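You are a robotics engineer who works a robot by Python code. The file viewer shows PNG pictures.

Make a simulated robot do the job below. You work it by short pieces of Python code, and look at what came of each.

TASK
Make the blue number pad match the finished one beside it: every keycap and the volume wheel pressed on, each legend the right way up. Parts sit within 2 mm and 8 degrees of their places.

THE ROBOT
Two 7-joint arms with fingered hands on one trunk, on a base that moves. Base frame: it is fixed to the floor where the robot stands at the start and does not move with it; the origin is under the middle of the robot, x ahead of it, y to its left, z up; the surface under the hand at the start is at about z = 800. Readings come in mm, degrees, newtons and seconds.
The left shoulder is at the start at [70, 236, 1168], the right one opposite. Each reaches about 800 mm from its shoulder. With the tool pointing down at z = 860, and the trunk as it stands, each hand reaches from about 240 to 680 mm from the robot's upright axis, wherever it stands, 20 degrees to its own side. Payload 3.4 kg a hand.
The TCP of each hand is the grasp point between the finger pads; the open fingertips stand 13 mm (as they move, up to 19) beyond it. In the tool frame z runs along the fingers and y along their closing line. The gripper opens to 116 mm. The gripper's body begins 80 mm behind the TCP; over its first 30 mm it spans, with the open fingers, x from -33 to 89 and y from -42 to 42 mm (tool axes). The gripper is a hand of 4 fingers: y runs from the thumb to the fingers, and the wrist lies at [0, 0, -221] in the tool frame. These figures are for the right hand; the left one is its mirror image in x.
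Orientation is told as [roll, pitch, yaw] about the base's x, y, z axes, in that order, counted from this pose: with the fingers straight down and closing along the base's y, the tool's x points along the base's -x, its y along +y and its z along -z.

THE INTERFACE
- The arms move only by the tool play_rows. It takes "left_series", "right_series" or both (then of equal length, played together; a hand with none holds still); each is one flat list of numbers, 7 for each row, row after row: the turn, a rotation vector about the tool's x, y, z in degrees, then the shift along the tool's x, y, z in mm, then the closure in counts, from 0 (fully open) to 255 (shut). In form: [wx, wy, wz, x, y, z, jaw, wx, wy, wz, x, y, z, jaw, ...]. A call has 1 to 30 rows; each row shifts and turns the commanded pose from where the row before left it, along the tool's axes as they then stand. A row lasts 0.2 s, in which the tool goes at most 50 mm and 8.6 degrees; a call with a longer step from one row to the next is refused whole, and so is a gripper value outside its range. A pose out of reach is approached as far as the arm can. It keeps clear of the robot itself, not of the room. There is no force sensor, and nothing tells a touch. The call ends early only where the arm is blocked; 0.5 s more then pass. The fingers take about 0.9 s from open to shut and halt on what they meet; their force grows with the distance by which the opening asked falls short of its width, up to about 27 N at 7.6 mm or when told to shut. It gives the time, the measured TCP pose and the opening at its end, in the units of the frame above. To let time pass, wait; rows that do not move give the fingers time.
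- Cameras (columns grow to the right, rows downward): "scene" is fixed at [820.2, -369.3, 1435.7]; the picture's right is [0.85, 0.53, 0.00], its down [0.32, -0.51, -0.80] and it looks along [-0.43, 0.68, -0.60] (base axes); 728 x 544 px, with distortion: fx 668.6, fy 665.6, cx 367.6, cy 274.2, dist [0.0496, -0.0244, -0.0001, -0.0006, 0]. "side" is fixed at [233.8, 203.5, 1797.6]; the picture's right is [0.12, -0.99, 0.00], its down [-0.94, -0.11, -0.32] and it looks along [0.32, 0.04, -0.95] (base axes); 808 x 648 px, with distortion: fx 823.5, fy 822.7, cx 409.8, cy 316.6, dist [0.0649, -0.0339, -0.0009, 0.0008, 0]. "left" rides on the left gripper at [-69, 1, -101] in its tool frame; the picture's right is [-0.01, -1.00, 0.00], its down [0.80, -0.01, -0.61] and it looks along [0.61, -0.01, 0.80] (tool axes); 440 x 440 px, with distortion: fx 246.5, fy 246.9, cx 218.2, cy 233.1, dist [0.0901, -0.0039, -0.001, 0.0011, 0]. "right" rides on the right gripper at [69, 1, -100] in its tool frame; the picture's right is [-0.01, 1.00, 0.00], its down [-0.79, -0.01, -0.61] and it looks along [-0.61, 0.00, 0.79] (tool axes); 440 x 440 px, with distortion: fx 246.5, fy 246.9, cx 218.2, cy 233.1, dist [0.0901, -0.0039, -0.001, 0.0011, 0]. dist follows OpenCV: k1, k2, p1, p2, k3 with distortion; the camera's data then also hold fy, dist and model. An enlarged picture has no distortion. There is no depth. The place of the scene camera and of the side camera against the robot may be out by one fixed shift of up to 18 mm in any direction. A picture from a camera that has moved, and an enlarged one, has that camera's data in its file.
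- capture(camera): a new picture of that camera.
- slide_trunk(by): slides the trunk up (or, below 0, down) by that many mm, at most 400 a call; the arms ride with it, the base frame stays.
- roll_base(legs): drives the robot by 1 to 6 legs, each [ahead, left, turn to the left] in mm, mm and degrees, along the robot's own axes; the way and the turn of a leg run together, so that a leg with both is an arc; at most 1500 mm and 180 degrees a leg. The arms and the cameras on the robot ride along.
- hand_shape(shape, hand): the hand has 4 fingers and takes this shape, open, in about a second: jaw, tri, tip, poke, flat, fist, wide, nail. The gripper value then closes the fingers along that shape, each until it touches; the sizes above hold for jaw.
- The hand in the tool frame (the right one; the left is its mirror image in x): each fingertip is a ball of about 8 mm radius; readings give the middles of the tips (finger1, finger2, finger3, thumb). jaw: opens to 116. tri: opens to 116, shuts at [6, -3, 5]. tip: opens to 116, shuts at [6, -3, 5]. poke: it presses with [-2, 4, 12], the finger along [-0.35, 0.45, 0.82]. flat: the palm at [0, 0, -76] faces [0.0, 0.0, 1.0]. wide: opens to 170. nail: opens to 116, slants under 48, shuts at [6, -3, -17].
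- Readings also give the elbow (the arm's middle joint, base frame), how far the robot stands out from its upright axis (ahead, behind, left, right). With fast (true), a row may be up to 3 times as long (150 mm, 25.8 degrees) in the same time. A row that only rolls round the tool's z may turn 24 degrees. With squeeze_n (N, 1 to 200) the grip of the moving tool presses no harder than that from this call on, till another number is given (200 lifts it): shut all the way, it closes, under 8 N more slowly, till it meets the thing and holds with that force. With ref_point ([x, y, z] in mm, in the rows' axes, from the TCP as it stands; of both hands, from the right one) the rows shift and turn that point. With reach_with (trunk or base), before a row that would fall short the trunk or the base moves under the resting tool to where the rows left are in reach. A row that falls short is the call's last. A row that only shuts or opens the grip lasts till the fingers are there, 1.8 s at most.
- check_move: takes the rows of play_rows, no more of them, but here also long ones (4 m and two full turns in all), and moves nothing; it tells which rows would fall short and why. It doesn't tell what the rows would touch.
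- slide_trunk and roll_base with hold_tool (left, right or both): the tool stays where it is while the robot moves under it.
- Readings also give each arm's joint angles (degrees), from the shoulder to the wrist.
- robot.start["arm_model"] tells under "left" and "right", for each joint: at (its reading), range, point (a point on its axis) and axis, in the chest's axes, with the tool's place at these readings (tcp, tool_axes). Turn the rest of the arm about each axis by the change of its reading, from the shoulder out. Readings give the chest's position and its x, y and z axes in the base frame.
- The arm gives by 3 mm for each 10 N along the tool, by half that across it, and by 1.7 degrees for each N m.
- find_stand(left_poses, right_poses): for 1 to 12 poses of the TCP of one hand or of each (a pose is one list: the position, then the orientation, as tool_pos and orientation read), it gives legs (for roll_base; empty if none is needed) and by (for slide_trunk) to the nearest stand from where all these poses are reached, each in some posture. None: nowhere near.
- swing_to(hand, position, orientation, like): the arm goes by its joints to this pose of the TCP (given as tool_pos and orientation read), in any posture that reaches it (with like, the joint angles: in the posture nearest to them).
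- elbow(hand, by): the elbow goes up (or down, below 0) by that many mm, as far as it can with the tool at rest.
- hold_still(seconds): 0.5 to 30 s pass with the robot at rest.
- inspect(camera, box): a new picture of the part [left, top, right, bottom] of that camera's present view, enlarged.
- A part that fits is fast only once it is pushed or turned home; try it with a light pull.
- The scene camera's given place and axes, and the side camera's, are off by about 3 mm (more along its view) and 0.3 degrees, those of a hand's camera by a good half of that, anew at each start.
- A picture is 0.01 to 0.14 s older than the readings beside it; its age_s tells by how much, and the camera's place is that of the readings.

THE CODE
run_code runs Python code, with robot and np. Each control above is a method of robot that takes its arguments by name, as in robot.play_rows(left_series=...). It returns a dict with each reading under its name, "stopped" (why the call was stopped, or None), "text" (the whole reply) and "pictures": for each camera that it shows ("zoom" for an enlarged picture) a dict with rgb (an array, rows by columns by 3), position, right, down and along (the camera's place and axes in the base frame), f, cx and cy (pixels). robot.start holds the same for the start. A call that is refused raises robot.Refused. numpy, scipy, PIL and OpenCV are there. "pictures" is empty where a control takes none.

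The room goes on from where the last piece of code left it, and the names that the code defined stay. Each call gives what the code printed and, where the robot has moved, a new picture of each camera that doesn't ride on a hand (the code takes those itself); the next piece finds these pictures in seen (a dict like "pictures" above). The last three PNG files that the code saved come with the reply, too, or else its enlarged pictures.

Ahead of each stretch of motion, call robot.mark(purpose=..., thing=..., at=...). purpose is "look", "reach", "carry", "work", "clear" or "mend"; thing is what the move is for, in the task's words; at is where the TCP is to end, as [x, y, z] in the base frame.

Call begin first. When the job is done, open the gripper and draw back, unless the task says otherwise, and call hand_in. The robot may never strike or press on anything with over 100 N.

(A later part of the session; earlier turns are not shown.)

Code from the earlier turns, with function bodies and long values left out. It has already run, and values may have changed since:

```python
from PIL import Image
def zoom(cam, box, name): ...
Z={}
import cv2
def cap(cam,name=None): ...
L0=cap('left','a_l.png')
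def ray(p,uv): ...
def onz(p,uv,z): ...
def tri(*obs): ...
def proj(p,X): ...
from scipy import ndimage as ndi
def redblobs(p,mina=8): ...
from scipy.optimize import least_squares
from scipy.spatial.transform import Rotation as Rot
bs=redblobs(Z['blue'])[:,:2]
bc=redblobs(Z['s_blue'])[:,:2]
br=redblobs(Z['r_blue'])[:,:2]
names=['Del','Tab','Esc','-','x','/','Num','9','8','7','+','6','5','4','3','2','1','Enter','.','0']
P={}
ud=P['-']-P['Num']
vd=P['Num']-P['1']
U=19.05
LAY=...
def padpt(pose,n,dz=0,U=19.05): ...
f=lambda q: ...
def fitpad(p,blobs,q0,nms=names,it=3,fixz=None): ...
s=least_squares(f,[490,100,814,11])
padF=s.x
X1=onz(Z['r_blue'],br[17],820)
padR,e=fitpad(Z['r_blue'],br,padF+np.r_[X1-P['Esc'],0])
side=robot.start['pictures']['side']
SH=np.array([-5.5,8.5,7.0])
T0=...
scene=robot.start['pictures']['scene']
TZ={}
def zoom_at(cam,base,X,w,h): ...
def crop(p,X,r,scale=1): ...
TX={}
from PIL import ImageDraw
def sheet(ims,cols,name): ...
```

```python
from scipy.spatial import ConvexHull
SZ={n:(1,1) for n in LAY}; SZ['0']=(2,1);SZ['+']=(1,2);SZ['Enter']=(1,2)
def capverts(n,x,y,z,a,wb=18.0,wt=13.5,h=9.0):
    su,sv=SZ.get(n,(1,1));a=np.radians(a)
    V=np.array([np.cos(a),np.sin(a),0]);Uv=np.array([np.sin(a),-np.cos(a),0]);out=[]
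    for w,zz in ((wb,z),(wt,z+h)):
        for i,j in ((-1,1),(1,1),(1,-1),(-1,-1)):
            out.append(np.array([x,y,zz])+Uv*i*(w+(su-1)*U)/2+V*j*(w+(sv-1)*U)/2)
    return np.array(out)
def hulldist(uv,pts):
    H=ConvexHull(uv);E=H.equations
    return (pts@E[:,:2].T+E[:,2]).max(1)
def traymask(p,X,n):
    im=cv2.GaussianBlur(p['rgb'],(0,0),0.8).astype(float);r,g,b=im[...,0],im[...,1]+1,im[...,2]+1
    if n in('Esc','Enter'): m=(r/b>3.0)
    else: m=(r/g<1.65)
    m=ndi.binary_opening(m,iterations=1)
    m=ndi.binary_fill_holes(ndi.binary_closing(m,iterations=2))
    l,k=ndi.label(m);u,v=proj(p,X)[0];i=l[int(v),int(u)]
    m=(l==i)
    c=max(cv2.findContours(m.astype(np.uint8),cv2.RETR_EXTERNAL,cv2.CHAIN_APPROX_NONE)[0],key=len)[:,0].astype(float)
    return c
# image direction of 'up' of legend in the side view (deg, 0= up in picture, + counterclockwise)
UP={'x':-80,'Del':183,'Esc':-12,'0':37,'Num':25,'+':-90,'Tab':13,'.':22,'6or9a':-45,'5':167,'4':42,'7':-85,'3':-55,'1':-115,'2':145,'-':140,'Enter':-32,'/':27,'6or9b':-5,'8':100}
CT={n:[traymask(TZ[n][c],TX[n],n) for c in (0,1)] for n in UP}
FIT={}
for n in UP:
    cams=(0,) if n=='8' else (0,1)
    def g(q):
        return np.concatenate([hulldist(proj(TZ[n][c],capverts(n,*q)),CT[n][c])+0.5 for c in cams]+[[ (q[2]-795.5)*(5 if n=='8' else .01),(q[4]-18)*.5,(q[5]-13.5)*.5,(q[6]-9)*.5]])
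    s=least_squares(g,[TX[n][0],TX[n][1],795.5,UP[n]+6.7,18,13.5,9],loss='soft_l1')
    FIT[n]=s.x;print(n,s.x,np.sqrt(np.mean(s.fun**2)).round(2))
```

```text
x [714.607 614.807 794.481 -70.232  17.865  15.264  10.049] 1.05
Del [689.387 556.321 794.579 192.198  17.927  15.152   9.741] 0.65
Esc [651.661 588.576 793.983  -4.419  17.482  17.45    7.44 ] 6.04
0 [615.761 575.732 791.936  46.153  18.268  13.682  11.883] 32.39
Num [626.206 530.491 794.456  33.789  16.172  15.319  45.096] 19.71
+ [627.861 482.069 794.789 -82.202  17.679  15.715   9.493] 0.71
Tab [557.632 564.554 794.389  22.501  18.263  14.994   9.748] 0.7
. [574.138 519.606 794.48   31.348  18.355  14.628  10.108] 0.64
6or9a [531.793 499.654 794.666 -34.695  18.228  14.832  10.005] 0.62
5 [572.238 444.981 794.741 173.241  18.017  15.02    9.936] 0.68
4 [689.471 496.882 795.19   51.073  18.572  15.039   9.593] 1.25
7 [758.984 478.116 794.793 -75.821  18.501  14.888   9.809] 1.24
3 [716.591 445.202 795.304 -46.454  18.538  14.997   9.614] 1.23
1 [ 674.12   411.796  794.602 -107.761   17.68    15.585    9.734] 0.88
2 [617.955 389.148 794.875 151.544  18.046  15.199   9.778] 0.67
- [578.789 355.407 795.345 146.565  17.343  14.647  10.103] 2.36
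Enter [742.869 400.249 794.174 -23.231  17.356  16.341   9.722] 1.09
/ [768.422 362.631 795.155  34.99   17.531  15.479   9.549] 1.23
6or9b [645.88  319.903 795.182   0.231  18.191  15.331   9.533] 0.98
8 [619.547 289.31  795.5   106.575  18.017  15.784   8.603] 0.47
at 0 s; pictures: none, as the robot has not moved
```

```python
def traymask(p,X,n):
    im=cv2.GaussianBlur(p['rgb'],(0,0),0.8).astype(float);r,g,b=im[...,0],im[...,1]+1,im[...,2]+1
    if n in('Esc','Enter'): m=((g-b)/r>0.06)&(r/b>2.2)
    else: m=(r/g<1.65)
    m=ndi.binary_opening(m,iterations=1)
    m=ndi.binary_fill_holes(ndi.binary_closing(m,iterations=2))
    l,k=ndi.label(m);u,v=proj(p,X)[0]
    cs=ndi.center_of_mass(m,l,range(1,k+1));ar=ndi.sum(m,l,range(1,k+1))
    i=1+int(np.argmin([np.hypot(c[0]-v,c[1]-u)+(1e4 if a<1500 else 0) for c,a in zip(cs,ar)]))
    m=(l==i)
    return max(cv2.findContours(m.astype(np.uint8),cv2.RETR_EXTERNAL,cv2.CHAIN_APPROX_NONE)[0],key=len)[:,0].astype(float)
CT={n:[traymask(TZ[n][c],TX[n],n) for c in (0,1)] for n in UP}
for n in UP:
    cams=(0,) if n in('8','0','Num') else (0,1)
    def g(q):
        return np.concatenate([hulldist(proj(TZ[n][c],capverts(n,*q,18,15,9.9)),CT[n][c])+0.5 for c in cams]+[[(q[2]-794.6)*(50 if len(cams)==1 else .01)]])
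    s=least_squares(g,[TX[n][0],TX[n][1],794.6,UP[n]+6.7],loss='soft_l1')
    FIT[n]=s.x;print(n,s.x,np.sqrt(np.mean(s.fun**2)).round(2))
def ortho(p,c,a,z,w,h,s=8):
    a=np.radians(a);V=np.array([np.cos(a),np.sin(a),0]);Uv=np.array([np.sin(a),-np.cos(a),0])
    W,H=int(w*s),int(h*s)
    jj,ii=np.meshgrid((np.arange(W)-(W-1)/2)/s,(np.arange(H)-(H-1)/2)/s)
    X=np.array([c[0],c[1],z])+jj[...,None]*Uv-ii[...,None]*V
    uv=proj(p,X.reshape(-1,3)).reshape(H,W,2).astype(np.float32)
    return cv2.remap(p['rgb'],uv[...,0],uv[...,1],cv2.INTER_CUBIC)
ims=[]
for n in UP:
    q=FIT[n];im=Image.fromarray(ortho(TZ[n][0],q,q[3],q[2]+9.9,40,40,6));d=ImageDraw.Draw(im);d.text((3,3),n,fill='yellow')
    su,sv=SZ.get(n,(1,1));a=(15+(su-1)*U)*3;b=(15+(sv-1)*U)*3;d.rectangle([120-a,120-b,120+a,120+b],outline='cyan');ims.append(im)
sheet(ims,5,'a_0.png')
A=tri((Z['ref'],(340,352)),(Z['s_ref'],(293,146)))[0];B=tri((Z['ref'],(312,140)),(Z['s_ref'],(571,227)))[0]
Image.fromarray(ortho(Z['ref'],(722,93),-148.5,822.2,100,140,6)).save('a_1.png')
```

```text
x [714.638 614.9   794.614 -70.21 ] 1.09
Del [689.406 556.372 794.523 192.262] 0.69
Esc [651.601 588.48  794.638  -4.777] 1.66
0 [614.947 574.908 794.606  46.903] 0.72
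Num [626.565 531.617 794.599  33.529] 0.57
+ [627.89  482.197 794.934 -81.999] 0.9
Tab [557.598 564.47  794.309  22.495] 0.75
. [574.049 519.541 794.435  31.528] 0.92
6or9a [531.766 499.599 794.641 -34.689] 0.78
5 [572.238 444.981 794.76  173.236] 0.69
4 [689.395 496.992 794.795  51.894] 1.27
7 [758.945 478.01  794.699 -76.401] 1.57
3 [716.534 445.288 794.942 -45.602] 1.33
1 [ 674.187  411.827  794.87  -107.819] 1.03
2 [617.975 389.148 794.877 151.535] 0.73
- [578.809 355.455 795.512 145.861] 3.04
Enter [742.819 400.246 794.874 -23.618] 1.87
/ [768.526 362.522 795.402  34.52 ] 1.39
6or9b [645.88  319.851 795.096   0.103] 1.11
8 [619.84  289.372 794.6   106.582] 0.57
at 0 s; pictures: a_0.png, a_1.png
```

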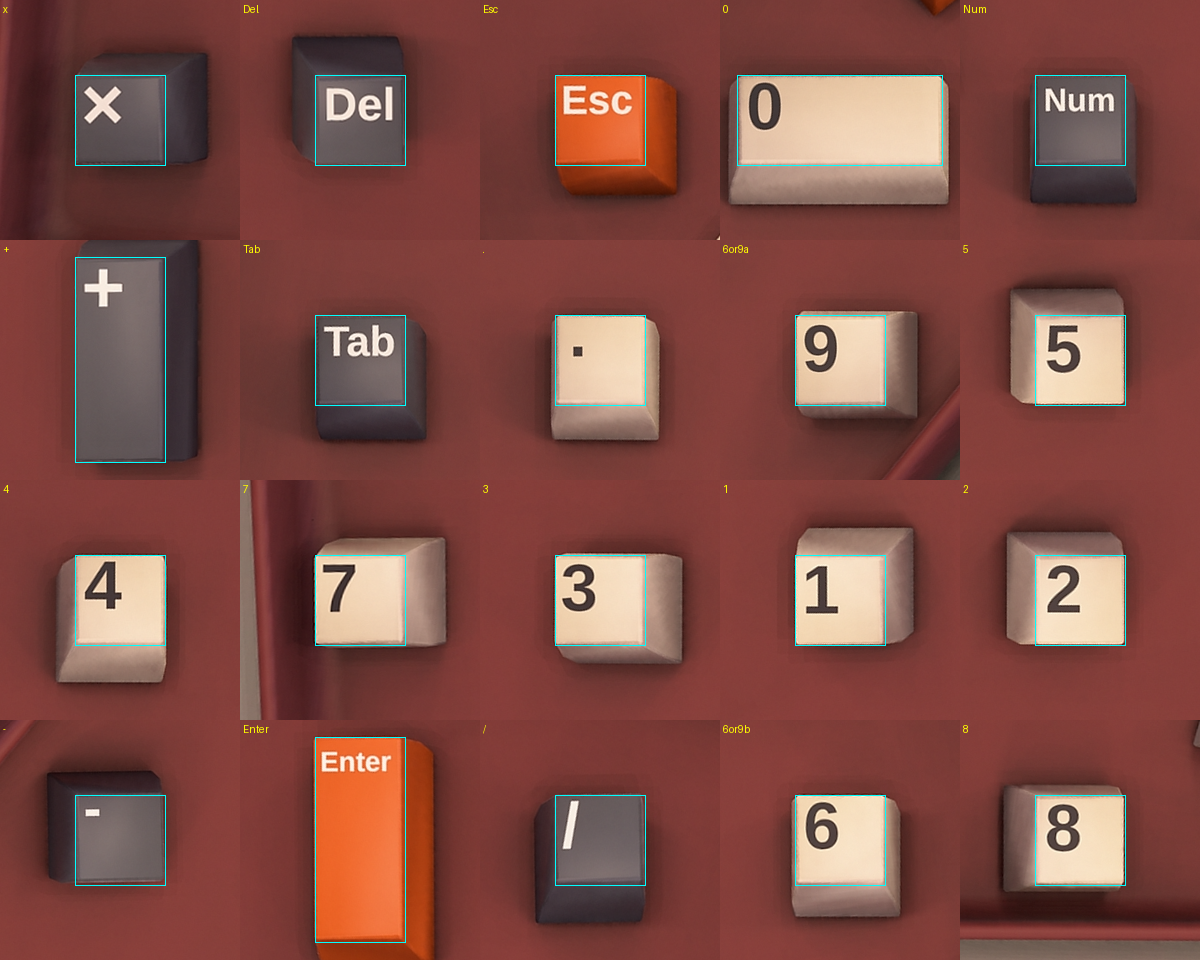

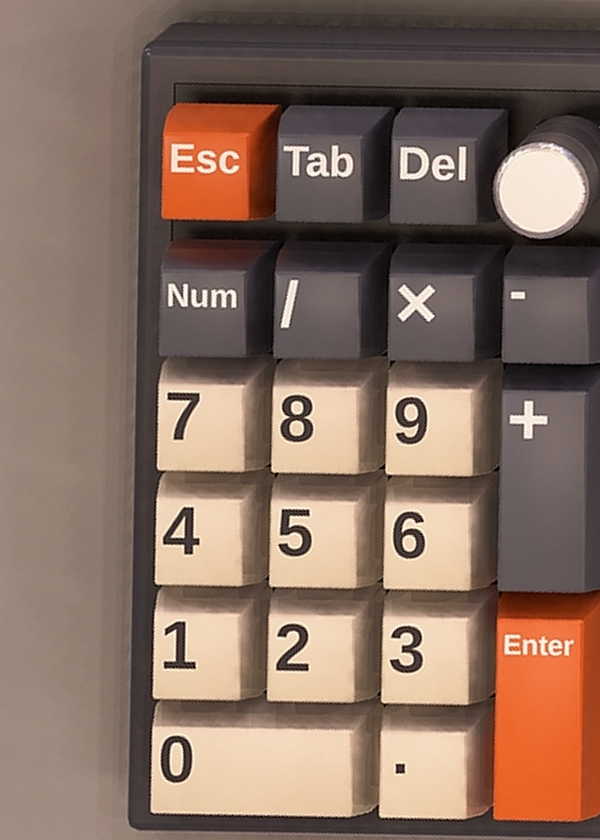

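```python
for D in (FIT,TZ,TX,CT,UP):
    D['9']=D.pop('6or9a');D['6']=D.pop('6or9b')
robot.mark(purpose='reach',thing='keycaps in the tray',at=[620,450,880])
r=robot.hand_shape(shape='nail',hand='left');print(r['text'])
L1=cap('left','a_l.png')
for uv in [(510,612),(405,645),(620,645)]: print('base',onz(side,uv,200),onz(side,uv,300))
for uv in [(350,343),(330,395)]: print('bin',onz(L0,np.array(uv)/2,0),onz(L0,np.array(uv)/2,300))
```

```text
time_s: 0.9
left_tool_pos: [333.3, 461.2, 1077.9]
left_orientation: [-0.1, 0.0, 0.0]
left_finger_gap: 116.1
left_shape: nail
left_fingertips: [[-19.0, 66.4, 4.7], [18.8, 66.1, 5.4], [18.7, -65.6, 4.5], [-19.0, -65.8, 5.6]]
left_joint angles: [40.1, 112.0, -27.1, 112.6, -68.6, 97.0, -78.4]
left_elbow: [32.3, 496.4, 1252.6]
right_tool_pos: [466.3, 26.0, 1039.3]
right_orientation: [0.0, 0.1, 0.0]
right_finger_gap: 116.1
right_shape: jaw
right_fingertips: [[18.5, 65.9, 5.0], [-18.1, 65.8, 4.6], [-18.4, -66.1, 5.1], [18.9, -66.0, 5.4]]
right_joint angles: [98.3, 9.0, -83.8, 79.3, -83.3, 98.9, 161.3]
right_elbow: [340.0, -248.6, 1213.1]
trunk travel left (down, up): [-675.0, 265.0]
robot x, y, heading: [-1.3, -3.1, -0.3]
stands out: [512.0, 263.0, 562.0, 311.0]
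chest position: [2.9, 3.7, 1168.2]
chest axes: [[1.0, 0.0, -0.0022], [0.0, 1.0, -0.0017], [0.0022, 0.0017, 1.0]]
base [231.673  20.459 200.   ] [231.807  31.916 300.   ]
base [154.291 202.931 200.   ] [159.268 202.967 300.   ]
base [ 201.158 -177.903  200.   ] [ 203.201 -154.029  300.   ]
bin [-114.202  673.708    0.   ] [ 17.075 620.27  300.   ]
bin [-262.34   742.449    0.   ] [-93.403 671.535 300.   ]
at 1 s; pictures: scene, side, a_l.png
```

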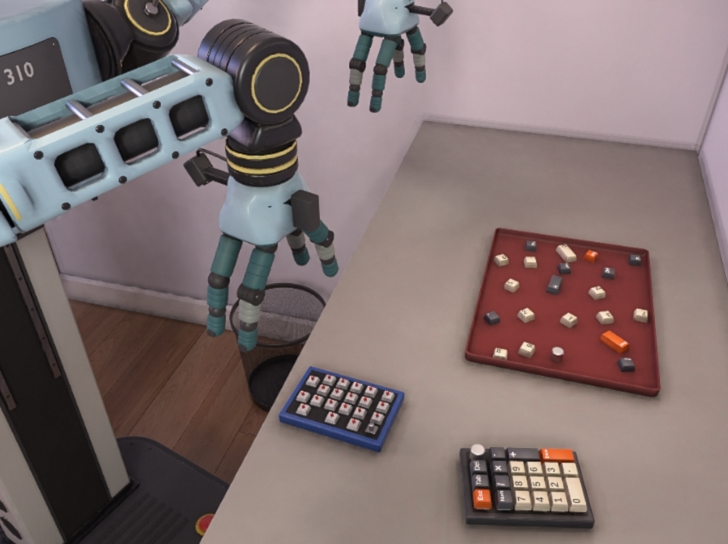

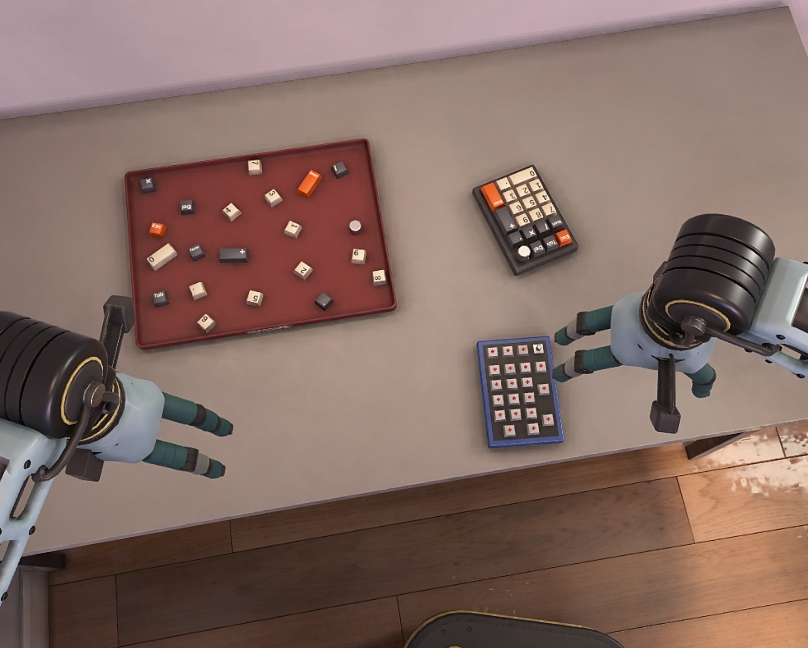

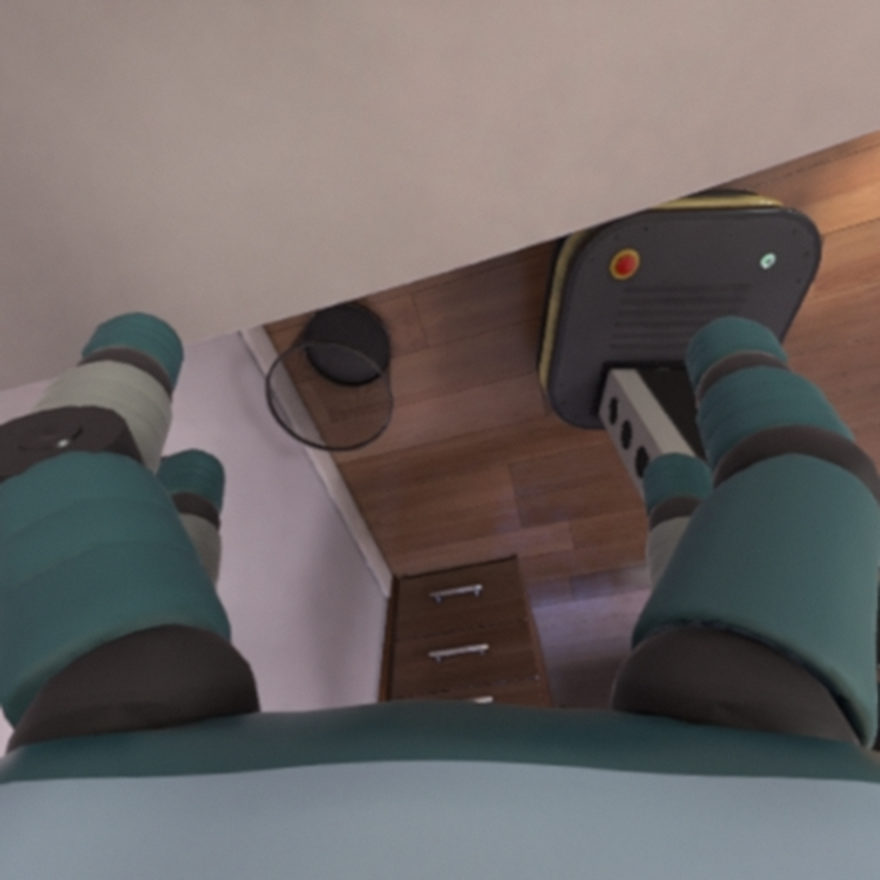

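```python
AM=robot.start['arm_model']
def fk(q,hand='left'):
    m=AM[hand];Rm=np.eye(3);t=np.zeros(3);pts=[]
    for i in range(7):
        ax=np.array(m['axis'][i]);ax=ax/np.linalg.norm(ax);p=np.array(m['point'][i])
        pts.append(Rm@p+t)
        Ri=Rot.from_rotvec(ax*np.radians(q[i]-m['at'][i])).as_matrix()
        t=Rm@(p-Ri@p)+t;Rm=Rm@Ri
    return Rm@np.array(m['tcp'])+t,Rm@np.array(m['tool_axes']).T,np.array(pts)
R00=np.diag([-1.,1,-1])
def Rof(o): return Rot.from_euler('xyz',o,degrees=True).as_matrix()@R00
def Oof(Rm): return Rot.from_matrix(Rm@R00.T).as_euler('xyz',degrees=True)
def ik(pos,yaw,stand,zc,q0,hand='left'):
    Rb=Rot.from_euler('z',stand[2],degrees=True).as_matrix()
    p=Rb.T@(np.array(pos)-np.array([stand[0],stand[1],zc]));Rt=Rb.T@Rof([0,0,yaw])
    rg=np.array(AM[hand]['range']);mid=rg.mean(1);hw=(rg[:,1]-rg[:,0])/2
    def g(q):
        a,b,_=fk(q,hand);return np.r_[a-p,Rot.from_matrix(b@Rt.T).as_rotvec()*300,0.3*((q-mid)/hw)**3]
    s=least_squares(g,np.clip(q0,rg[:,0]+1,rg[:,1]-1),bounds=(rg[:,0],rg[:,1]),max_nfev=60)
    return s.x,np.linalg.norm(s.fun[:6]),fk(s.x,hand)[2][3]
TR={n:FIT[n][:3]+SH for n in FIT}
qL=np.array(AM['left']['at'])
for st in [(200,130,-10),(230,150,-15),(220,180,0)]:
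  print('stand',st)
  for n,pos in [('x',TR['x']),('7',TR['7']),('/',TR['/']),('9',TR['9']),('padEnter',padpt(padR,'Enter')),('padEsc',padpt(padR,'Esc')),('pad0',padpt(padR,'0'))]:
    q,e,el=ik([pos[0],pos[1],pos[2]+20],60,st,1168,qL);print(n,q.round(0),round(e,1),el.round(0))
print('legs',onz(side,(690,455),0),onz(side,(740,436),0),onz(side,(45,560),750),onz(side,(45,645),300))
print('column',[onz(scene,uv,z).round(0) for uv,z in [((133,483),250),((45,225),900)]],onz(L0,(305,184),250))
print(robot.find_stand(left_poses=[[*(TR[n]+[0,0,15]),0,0,60] for n in ['x','7','/','8','9']]+[[*padpt(padR,n),0,0,11] for n in ['Enter','0','Esc','knob']])['text'])
```

```text
stand (200, 130, -10)
x [  28.   76.  -37.   71. -100.   79.  -30.] 0.0 [128. 495. -63.]
7 [  46.   64.  -52.   78. -107.   84.  -11.] 0.0 [182. 469. -85.]
/ [  50.   51.  -55.   82. -114.   89.    4.] 0.0 [ 224.  432. -108.]
9 [ 21. 114. -62. 130. -96.  46.   5.] 0.0 [ 49. 494.  89.]
padEnter [  63.   17.  -91.  122. -117.   96.   84.] 0.0 [ 308.  285. -123.]
padEsc [  65.   36.  -88.  125. -114.   91.   68.] 0.0 [283. 373. -98.]
pad0 [  60.   25.  -92.  133. -120.   98.   86.] 0.0 [ 292.  323. -132.]
stand (230, 150, -15)
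x [  9.  98. -41.  87. -78.  59. -25.] 0.0 [ 86. 507.  25.]
7 [  26.   77.  -39.   94. -103.   79.   -3.] 0.0 [123. 496. -61.]
/ [  46.   64.  -57.   97. -108.   84.   13.] 0.0 [179. 470. -86.]
9 [  12.  126.  -68.  139. -102.   31.   14.] 0.0 [ 48. 471. 139.]
padEnter [  54.   15.  -88.  124. -123.  103.   90.] 0.0 [ 289.  275. -157.]
padEsc [-66. 147.  49. 137. -96.  53.  83.] 37.3 [295. 365.  82.]
pad0 [  58.   22.  -94.  135. -122.  100.   96.] 0.0 [ 291.  308. -141.]
stand (220, 180, 0)
x [  46.   62.  -51.   77. -108.   85.  -21.] 0.0 [187. 465. -88.]
7 [  57.   46.  -62.   77. -112.   88.   -4.] 0.0 [ 249.  413. -102.]
/ [  60.   32.  -66.   75. -116.   90.    8.] 0.0 [ 287.  356. -111.]
9 [ -24.  100.   -7.  133. -105.   60.   18.] 0.0 [112. 504.  31.]
padEnter [  59.   -4.  -91.  106. -119.   99.   78.] 0.0 [ 300.  185. -137.]
padEsc [  63.   13.  -87.  111. -116.   96.   66.] 0.0 [ 311.  268. -123.]
pad0 [  75.    2. -102.  118. -109.   86.   88.] 0.0 [331. 214. -76.]
legs [ 596.896 -363.708    0.   ] [ 651.633 -469.978    0.   ] [227.487 645.713 750.   ] [ 92.899 799.336 300.   ]
column [array([-48., 100., 250.]), array([-25.,  88., 900.])] [-56.065 103.993 250.   ]
legs: [[150.0, 150.0, 0.0], [0.0, 0.0, -30.0]]
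by: 0.0
at 1 s; pictures: scene, side
```

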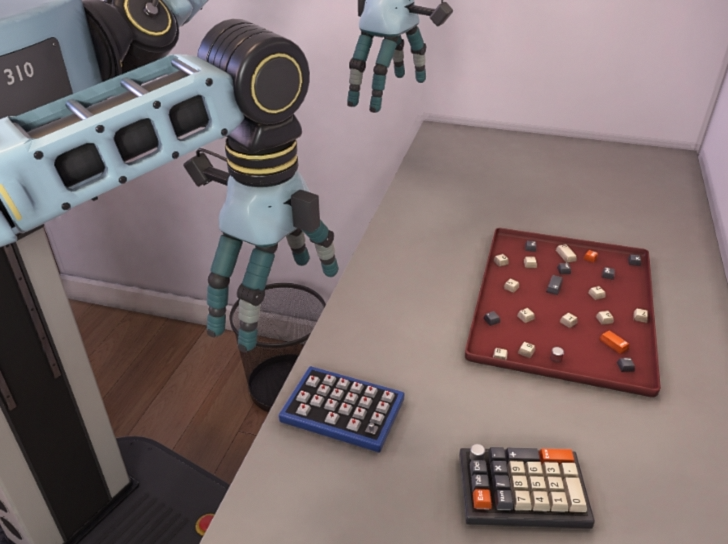

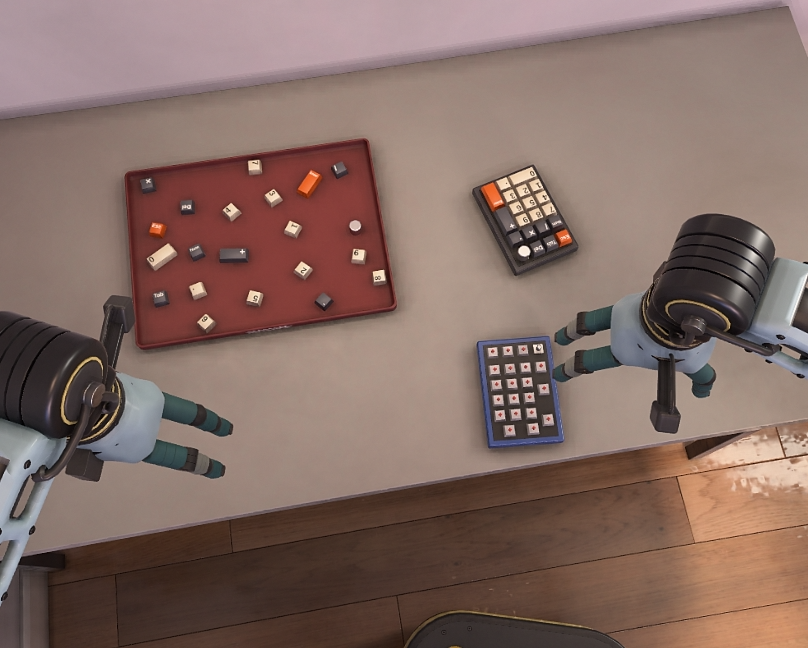

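```python
def rows_from(p0,R0,poses):
    rows=[];p=np.array(p0,float);Rm=R0
    for pos,Rn,j in poses:
        w=Rot.from_matrix(Rm.T@Rn).as_rotvec(degrees=True);d=Rm.T@(np.array(pos)-p)
        rows+= [*map(float,w),*map(float,d),float(j)];p=np.array(pos,float);Rm=Rn
    return rows
def ease(n):
    t=np.arange(1,n+1)/n;return 0.5*t+0.5*(t*t*(3-2*t))
p0=np.array(r['right_tool_pos']);p1=np.array([290,-350,1050.])
n=11;e=ease(n)
rr=rows_from(p0,Rof([0,0,0]),[(p0+(p1-p0)*t,Rof([0,0,0]),0) for t in e])
ll=sum([[0,0,0,0,0,0,float(round(190*t))] for t in e],[])
print(robot.check_move(right_series=rr)['text'])
robot.mark(purpose='clear',thing='right hand out of the way of the blue number pad',at=list(map(float,p1)))
r=robot.play_rows(left_series=ll,right_series=rr);print(r['text'])
L1=cap('left','a_l.png')
Z['f2']=zoom('scene',[335,35,435,120],'a_2.png')
Z['f3']=zoom('side',[105,375,235,485],'a_3.png')
```

```text
every row is in reach
right fingertips at the last pose, as now bent (base frame): [[270.0, -286.0, 1045.0], [308.0, -286.0, 1045.0], [308.0, -418.0, 1045.0], [270.0, -418.0, 1045.0]]
time_s: 4.6
left_tool_pos: [331.6, 460.6, 1079.6]
left_orientation: [-0.1, 0.0, 0.0]
left_finger_gap: 29.5
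left_shape: nail
left_fingertips: [[-19.2, 22.9, -18.0], [18.6, 23.2, -18.0], [19.2, -22.6, -17.3], [-18.9, -23.1, -16.4]]
left_joint angles: [39.9, 111.8, -26.5, 112.2, -68.6, 97.5, -78.5]
left_elbow: [31.7, 494.1, 1250.4]
right_tool_pos: [288.0, -351.0, 1051.1]
right_orientation: [0.0, 0.1, 0.0]
right_finger_gap: 116.1
right_shape: jaw
right_fingertips: [[18.5, 65.9, 5.0], [-18.1, 65.8, 4.6], [-18.4, -66.1, 5.1], [18.9, -66.0, 5.4]]
right_joint angles: [99.5, 100.1, -74.2, 136.8, -72.3, 108.2, 129.2]
right_elbow: [45.9, -510.5, 1171.8]
left joints allow a turn about the tool's z of: [90.0, -270.0]
right joints allow a turn about the tool's z of: [40.0, -300.0]
trunk travel left (down, up): [-675.0, 265.0]
robot x, y, heading: [-1.3, -3.1, -0.3]
stands out: [427.0, 263.0, 561.0, 576.0]
chest position: [1.4, 0.1, 1165.5]
chest axes: [[1.0, 0.0, -0.0009], [0.0, 1.0, -0.0002], [0.0009, 0.0002, 1.0]]
at 5 s; pictures: scene, side, a_l.png, a_2.png, a_3.png
```

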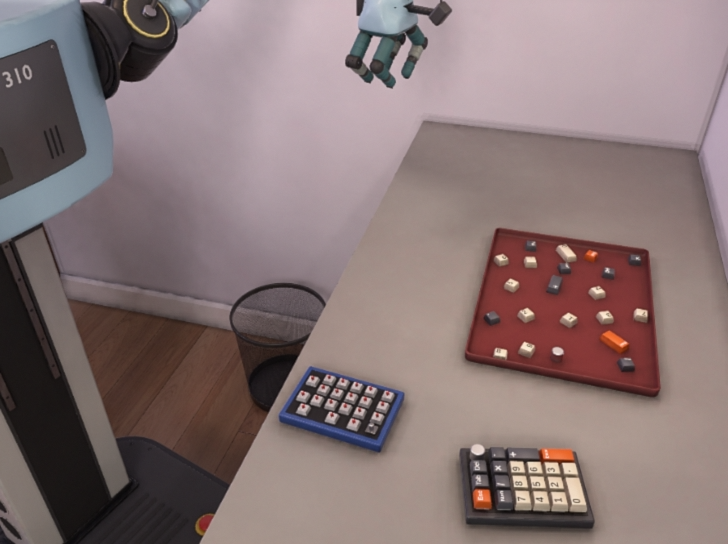

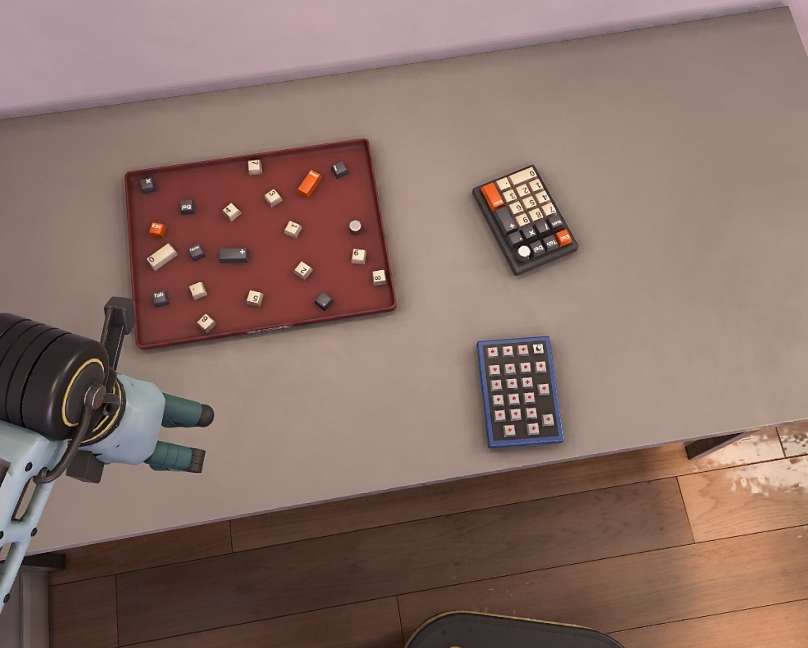

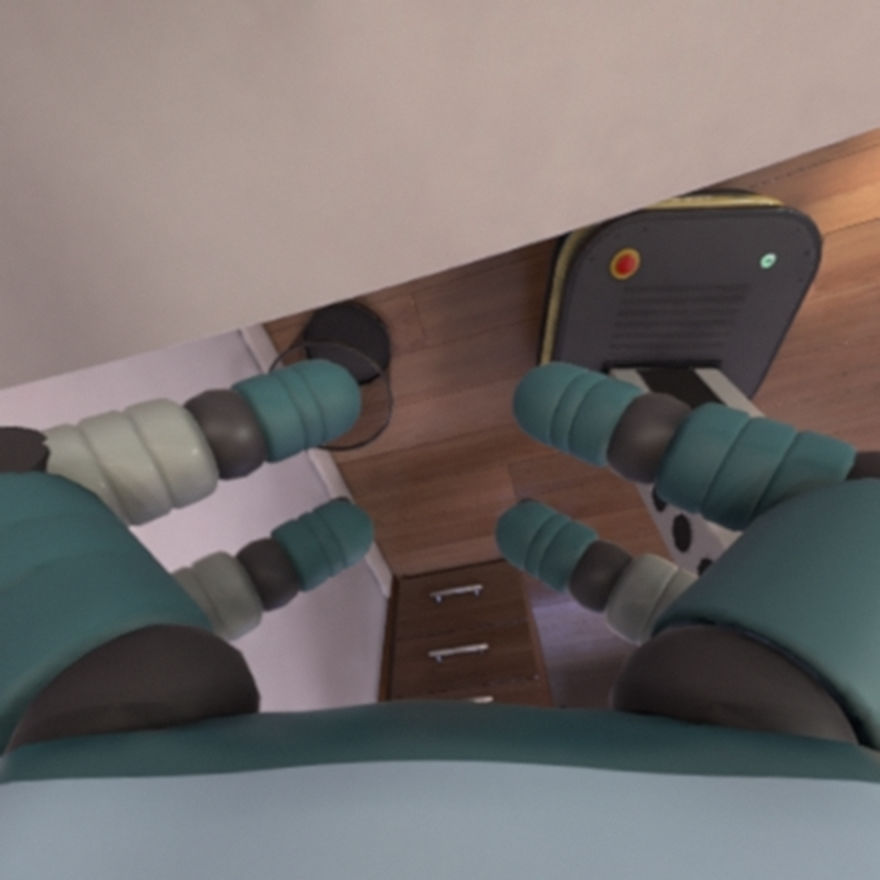

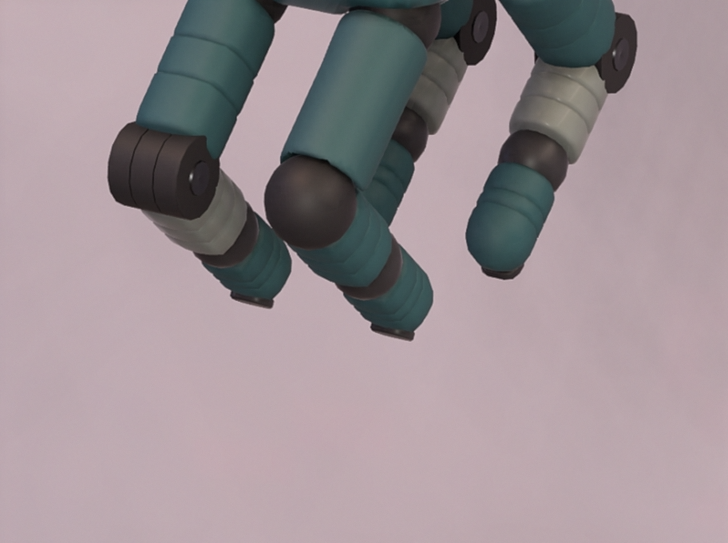

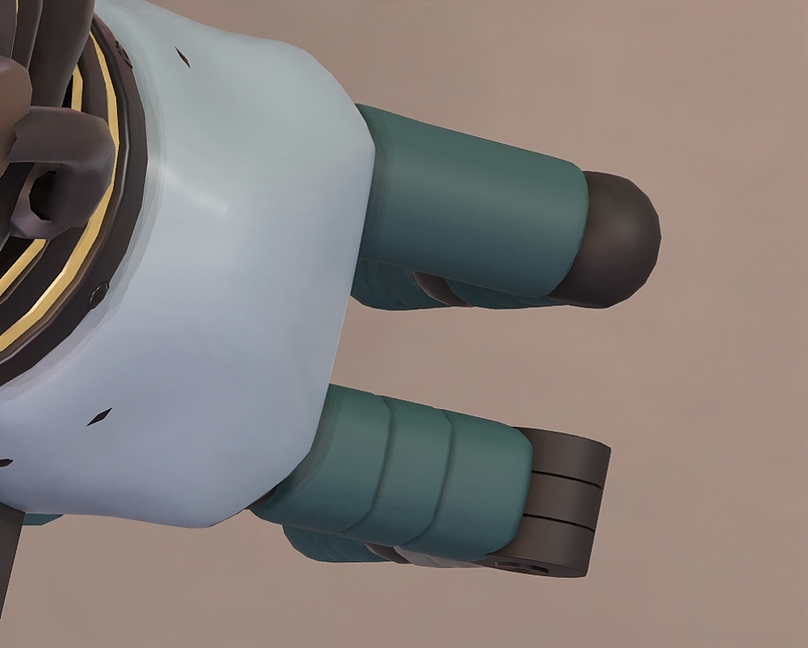

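```python
def toolT(r,hand='left'): return np.array(r[hand+'_tool_pos']),Rof(r[hand+'_orientation'])
pT,RT=toolT(r)
tips=pT+np.array(r['left_fingertips'])@RT.T
zz=robot.inspect(camera='scene',box=[355,52,425,100])['pictures']['zoom']
print(zz['f'],proj(zz,tips-SH))
im=Image.fromarray(zz['rgb']).resize((728*2,543*2),Image.BICUBIC);d=ImageDraw.Draw(im)
for t in tips:
    u,v=proj(zz,t-SH)[0]*2+.5;rad=8*zz['f']/((t-SH-zz['position'])@zz['along'])*2
    d.ellipse([u-rad,v-rad,u+rad,v+rad],outline='yellow')
    for dv,c in (([0,0,-11],'red'),([0,8,0],'green'),([8,0,0],'blue')):
        a,b=proj(zz,t-SH+dv)[0]*2+.5;d.line([u,v,a,b],fill=c)
im.save('a_1.png')
zl=robot.inspect(camera='left',box=[130,150,310,330])['pictures']['zoom']
im=Image.fromarray(zl['rgb']).resize((880,880),Image.BICUBIC);d=ImageDraw.Draw(im)
for t in tips:
    u,v=proj(zl,t)[0]*2+.5;rad=8*zl['f']/((t-zl['position'])@zl['along'])*2
    d.ellipse([u-rad,v-rad,u+rad,v+rad],outline='yellow')
im.save('a_2.png')
```

```text
6976.9 [[533.961 197.348]
 [303.603 146.794]
 [128.762 248.109]
 [364.527 309.392]]
at 5 s; pictures: a_1.png, a_2.png
```

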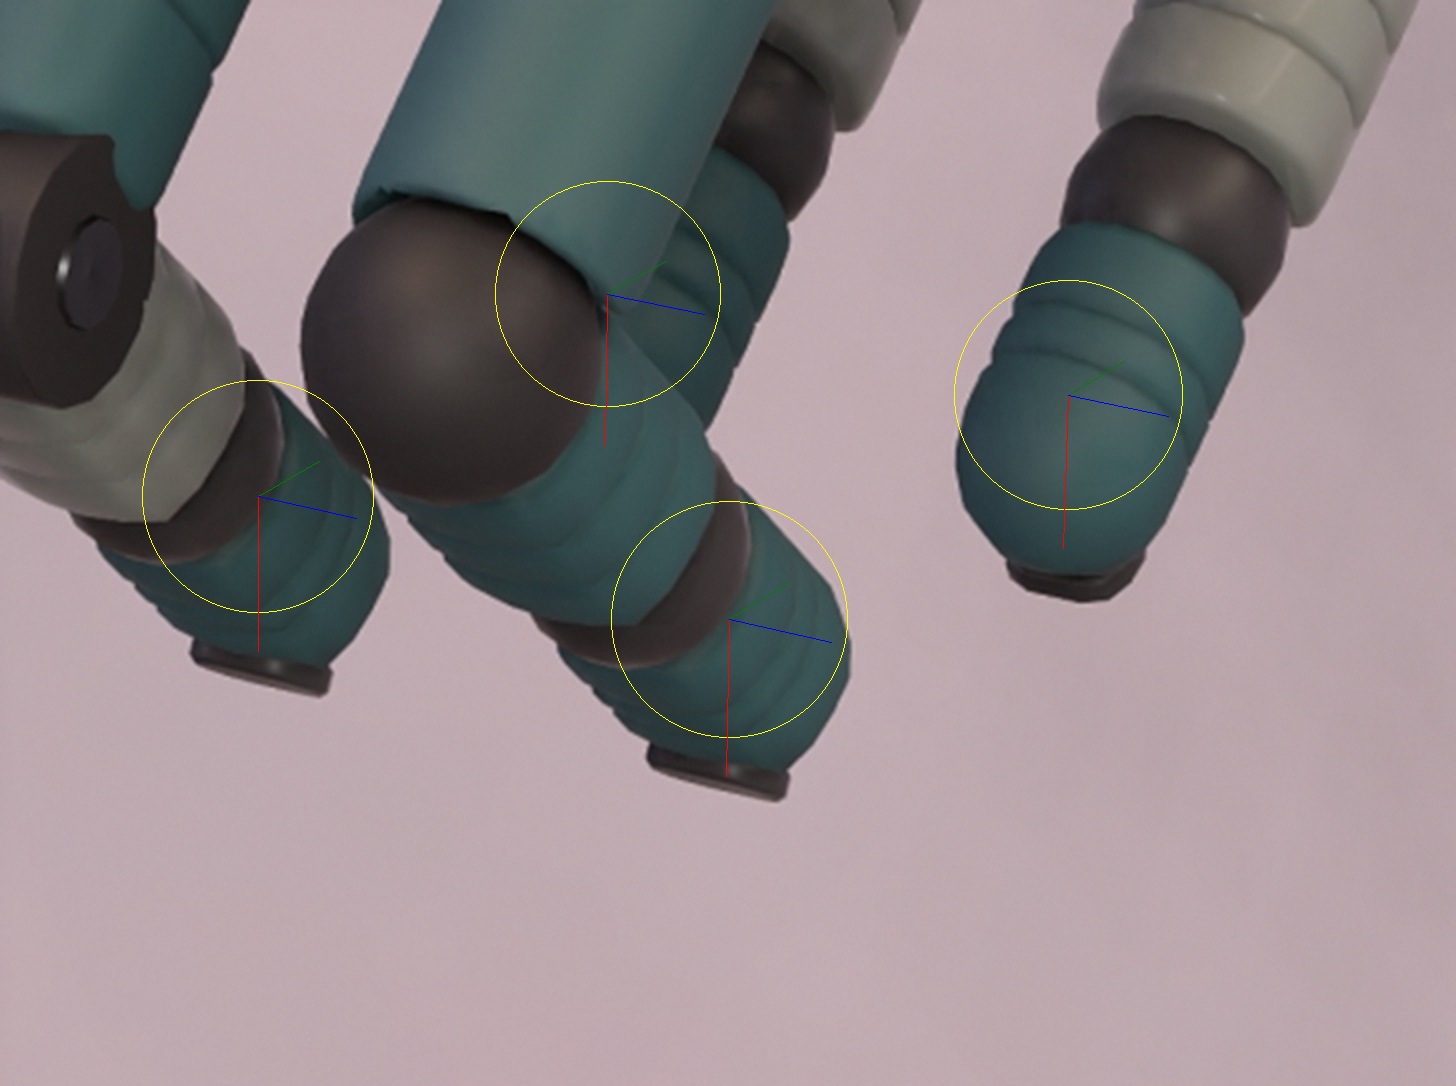

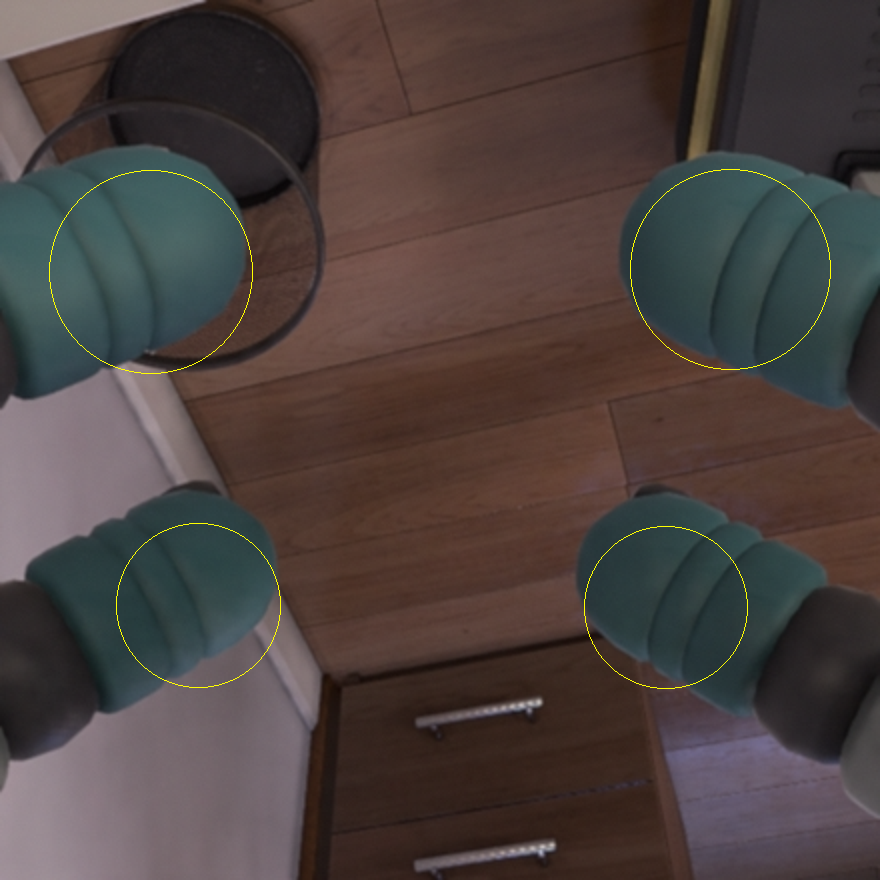

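```python
robot.mark(purpose='reach',thing='keycaps in the tray',at=[600,480,1080])
r=robot.hand_shape(shape='tip',hand='left')
r=robot.roll_base(legs=[[143,142,-15]]);print(r['text'])
L2=cap('left','a_l.png')
```

```text
time_s: 7.8
left_tool_pos: [596.5, 482.6, 1080.0]
left_orientation: [-0.1, 0.1, -14.9]
left_finger_gap: 114.8
left_shape: tip
left_fingertips: [[-19.0, 65.4, 4.8], [18.7, 65.1, 3.6], [19.2, -66.0, 3.3], [-19.9, -66.5, 5.1]]
left_joint angles: [39.9, 111.8, -26.4, 112.2, -68.6, 97.6, -78.4]
left_elbow: [315.2, 590.3, 1248.8]
right_tool_pos: [346.0, -290.8, 1049.0]
right_orientation: [-0.1, 0.1, -14.9]
right_finger_gap: 116.1
right_shape: jaw
right_fingertips: [[18.5, 65.9, 5.0], [-18.1, 65.8, 4.6], [-18.4, -66.1, 5.1], [18.9, -66.0, 5.4]]
right_joint angles: [99.4, 100.1, -74.3, 136.7, -72.4, 108.2, 129.2]
right_elbow: [75.9, -381.0, 1170.1]
trunk travel left (down, up): [-672.0, 268.0]
robot x, y, heading: [157.3, 125.5, -15.0]
stands out: [427.0, 263.0, 560.0, 577.0]
chest position: [159.6, 121.3, 1164.8]
chest axes: [[0.9665, -0.2567, -0.0004], [0.2567, 0.9665, 0.0001], [0.0004, -0.0002, 1.0]]
at 8 s; pictures: scene, side, a_l.png
```

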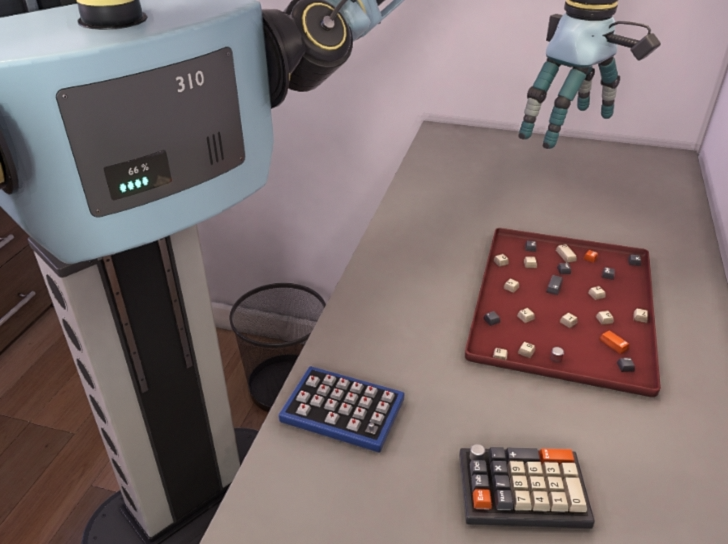

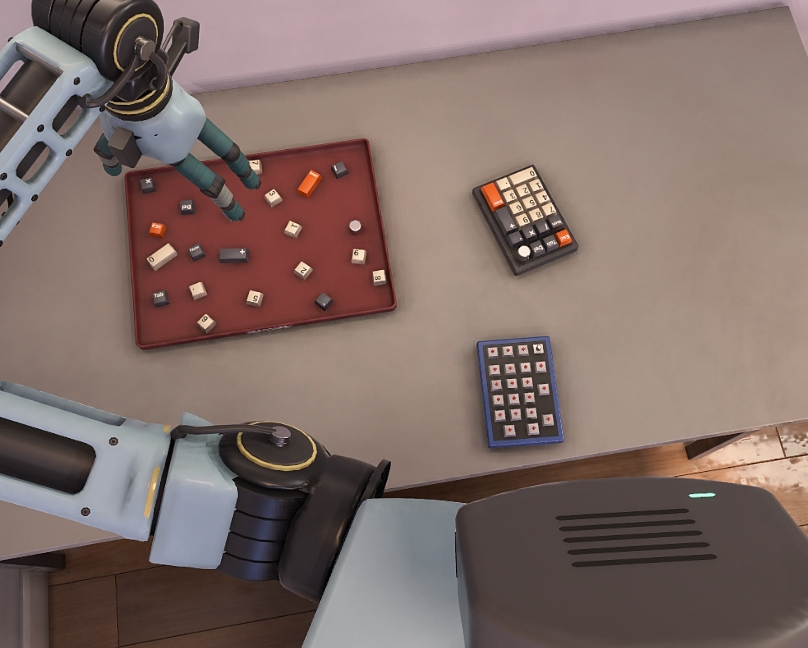

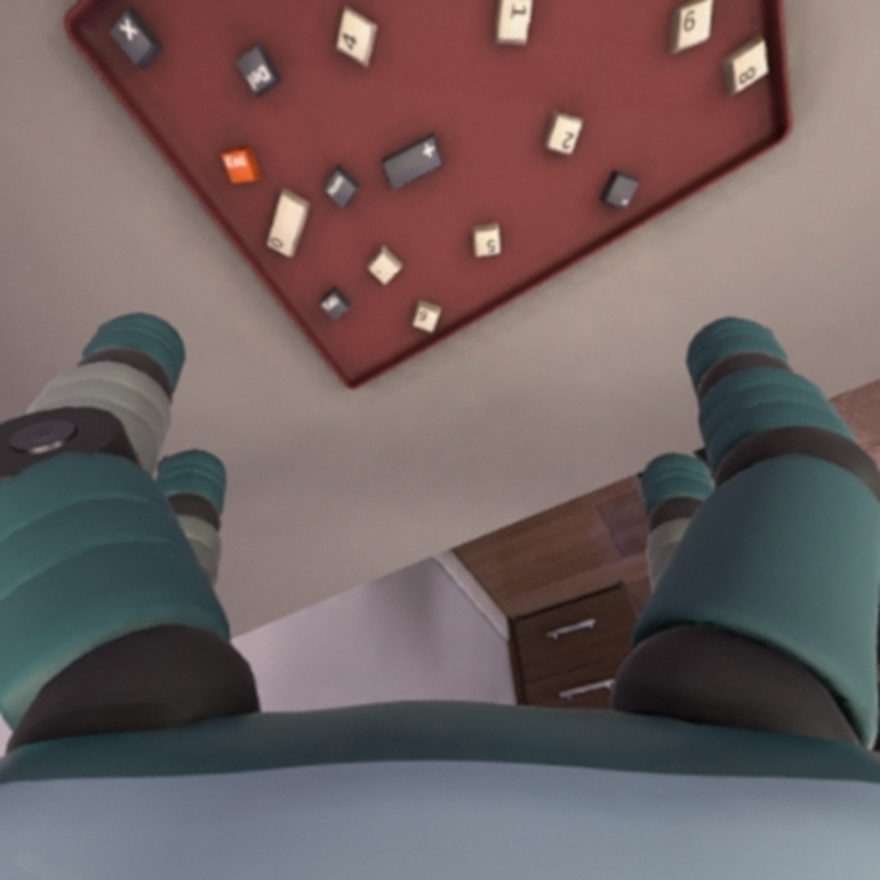

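```python
im=Image.fromarray(ortho(Z['tray'],(652,452),15.5,794.7,380,300,3)).save('a_0.png')
# rim corners (top of rim), both cameras
cs=[((672,73),(644,503)),((741,487),(68,400)),((99,586),(160,25)),((72,160),(611,91))]
RC=[]
for a,b in cs:
    X,e=tri((Z['tray'],a),(Z['s_tray'],b));RC.append(X+SH);print(X+SH,e)
kc=tri((TZ['knob'][0],proj(TZ['knob'][0],TX['knob'])[0]+[0,-5]),(TZ['knob'][1],proj(TZ['knob'][1],TX['knob'])[0]+[-6,-27]));print(kc)
ims=[crop(TZ['knob'][c],TX['knob'],100,3)[0] for c in (0,1)]
zk=zoom_at('scene',scene,np.array([666.7,107.5,820]),92,68);ims.append(crop(zk,np.array([666.7,107.5,820]),100,3)[0])
zk2=zoom_at('scene',scene,padpt(padF,'knob'),92,68);ims.append(crop(zk2,padpt(padF,'knob'),100,3)[0])
sheet(ims,2,'a_1.png')
zk3=zoom_at('side',side,padpt(padF,'knob'),100,80);zk4=zoom_at('side',side,np.array([666.7,107.5,820]),100,80)
sheet([crop(zk3,padpt(padF,'knob'),100,3)[0],crop(zk4,np.array([666.7,107.5,820]),100,3)[0]],2,'a_2.png')
```

```text
[808.715 337.922 817.862] [1.16, 1.16]
[574.709 270.496 814.145] [0.27, 0.27]
[484.298 584.729 812.354] [1.01, 1.01]
[720.148 653.927 811.838] [0.39, 0.39]
(array([684.912, 329.251, 808.996]), [0.02, 0.02])
at 8 s; pictures: a_0.png, a_1.png, a_2.png
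```

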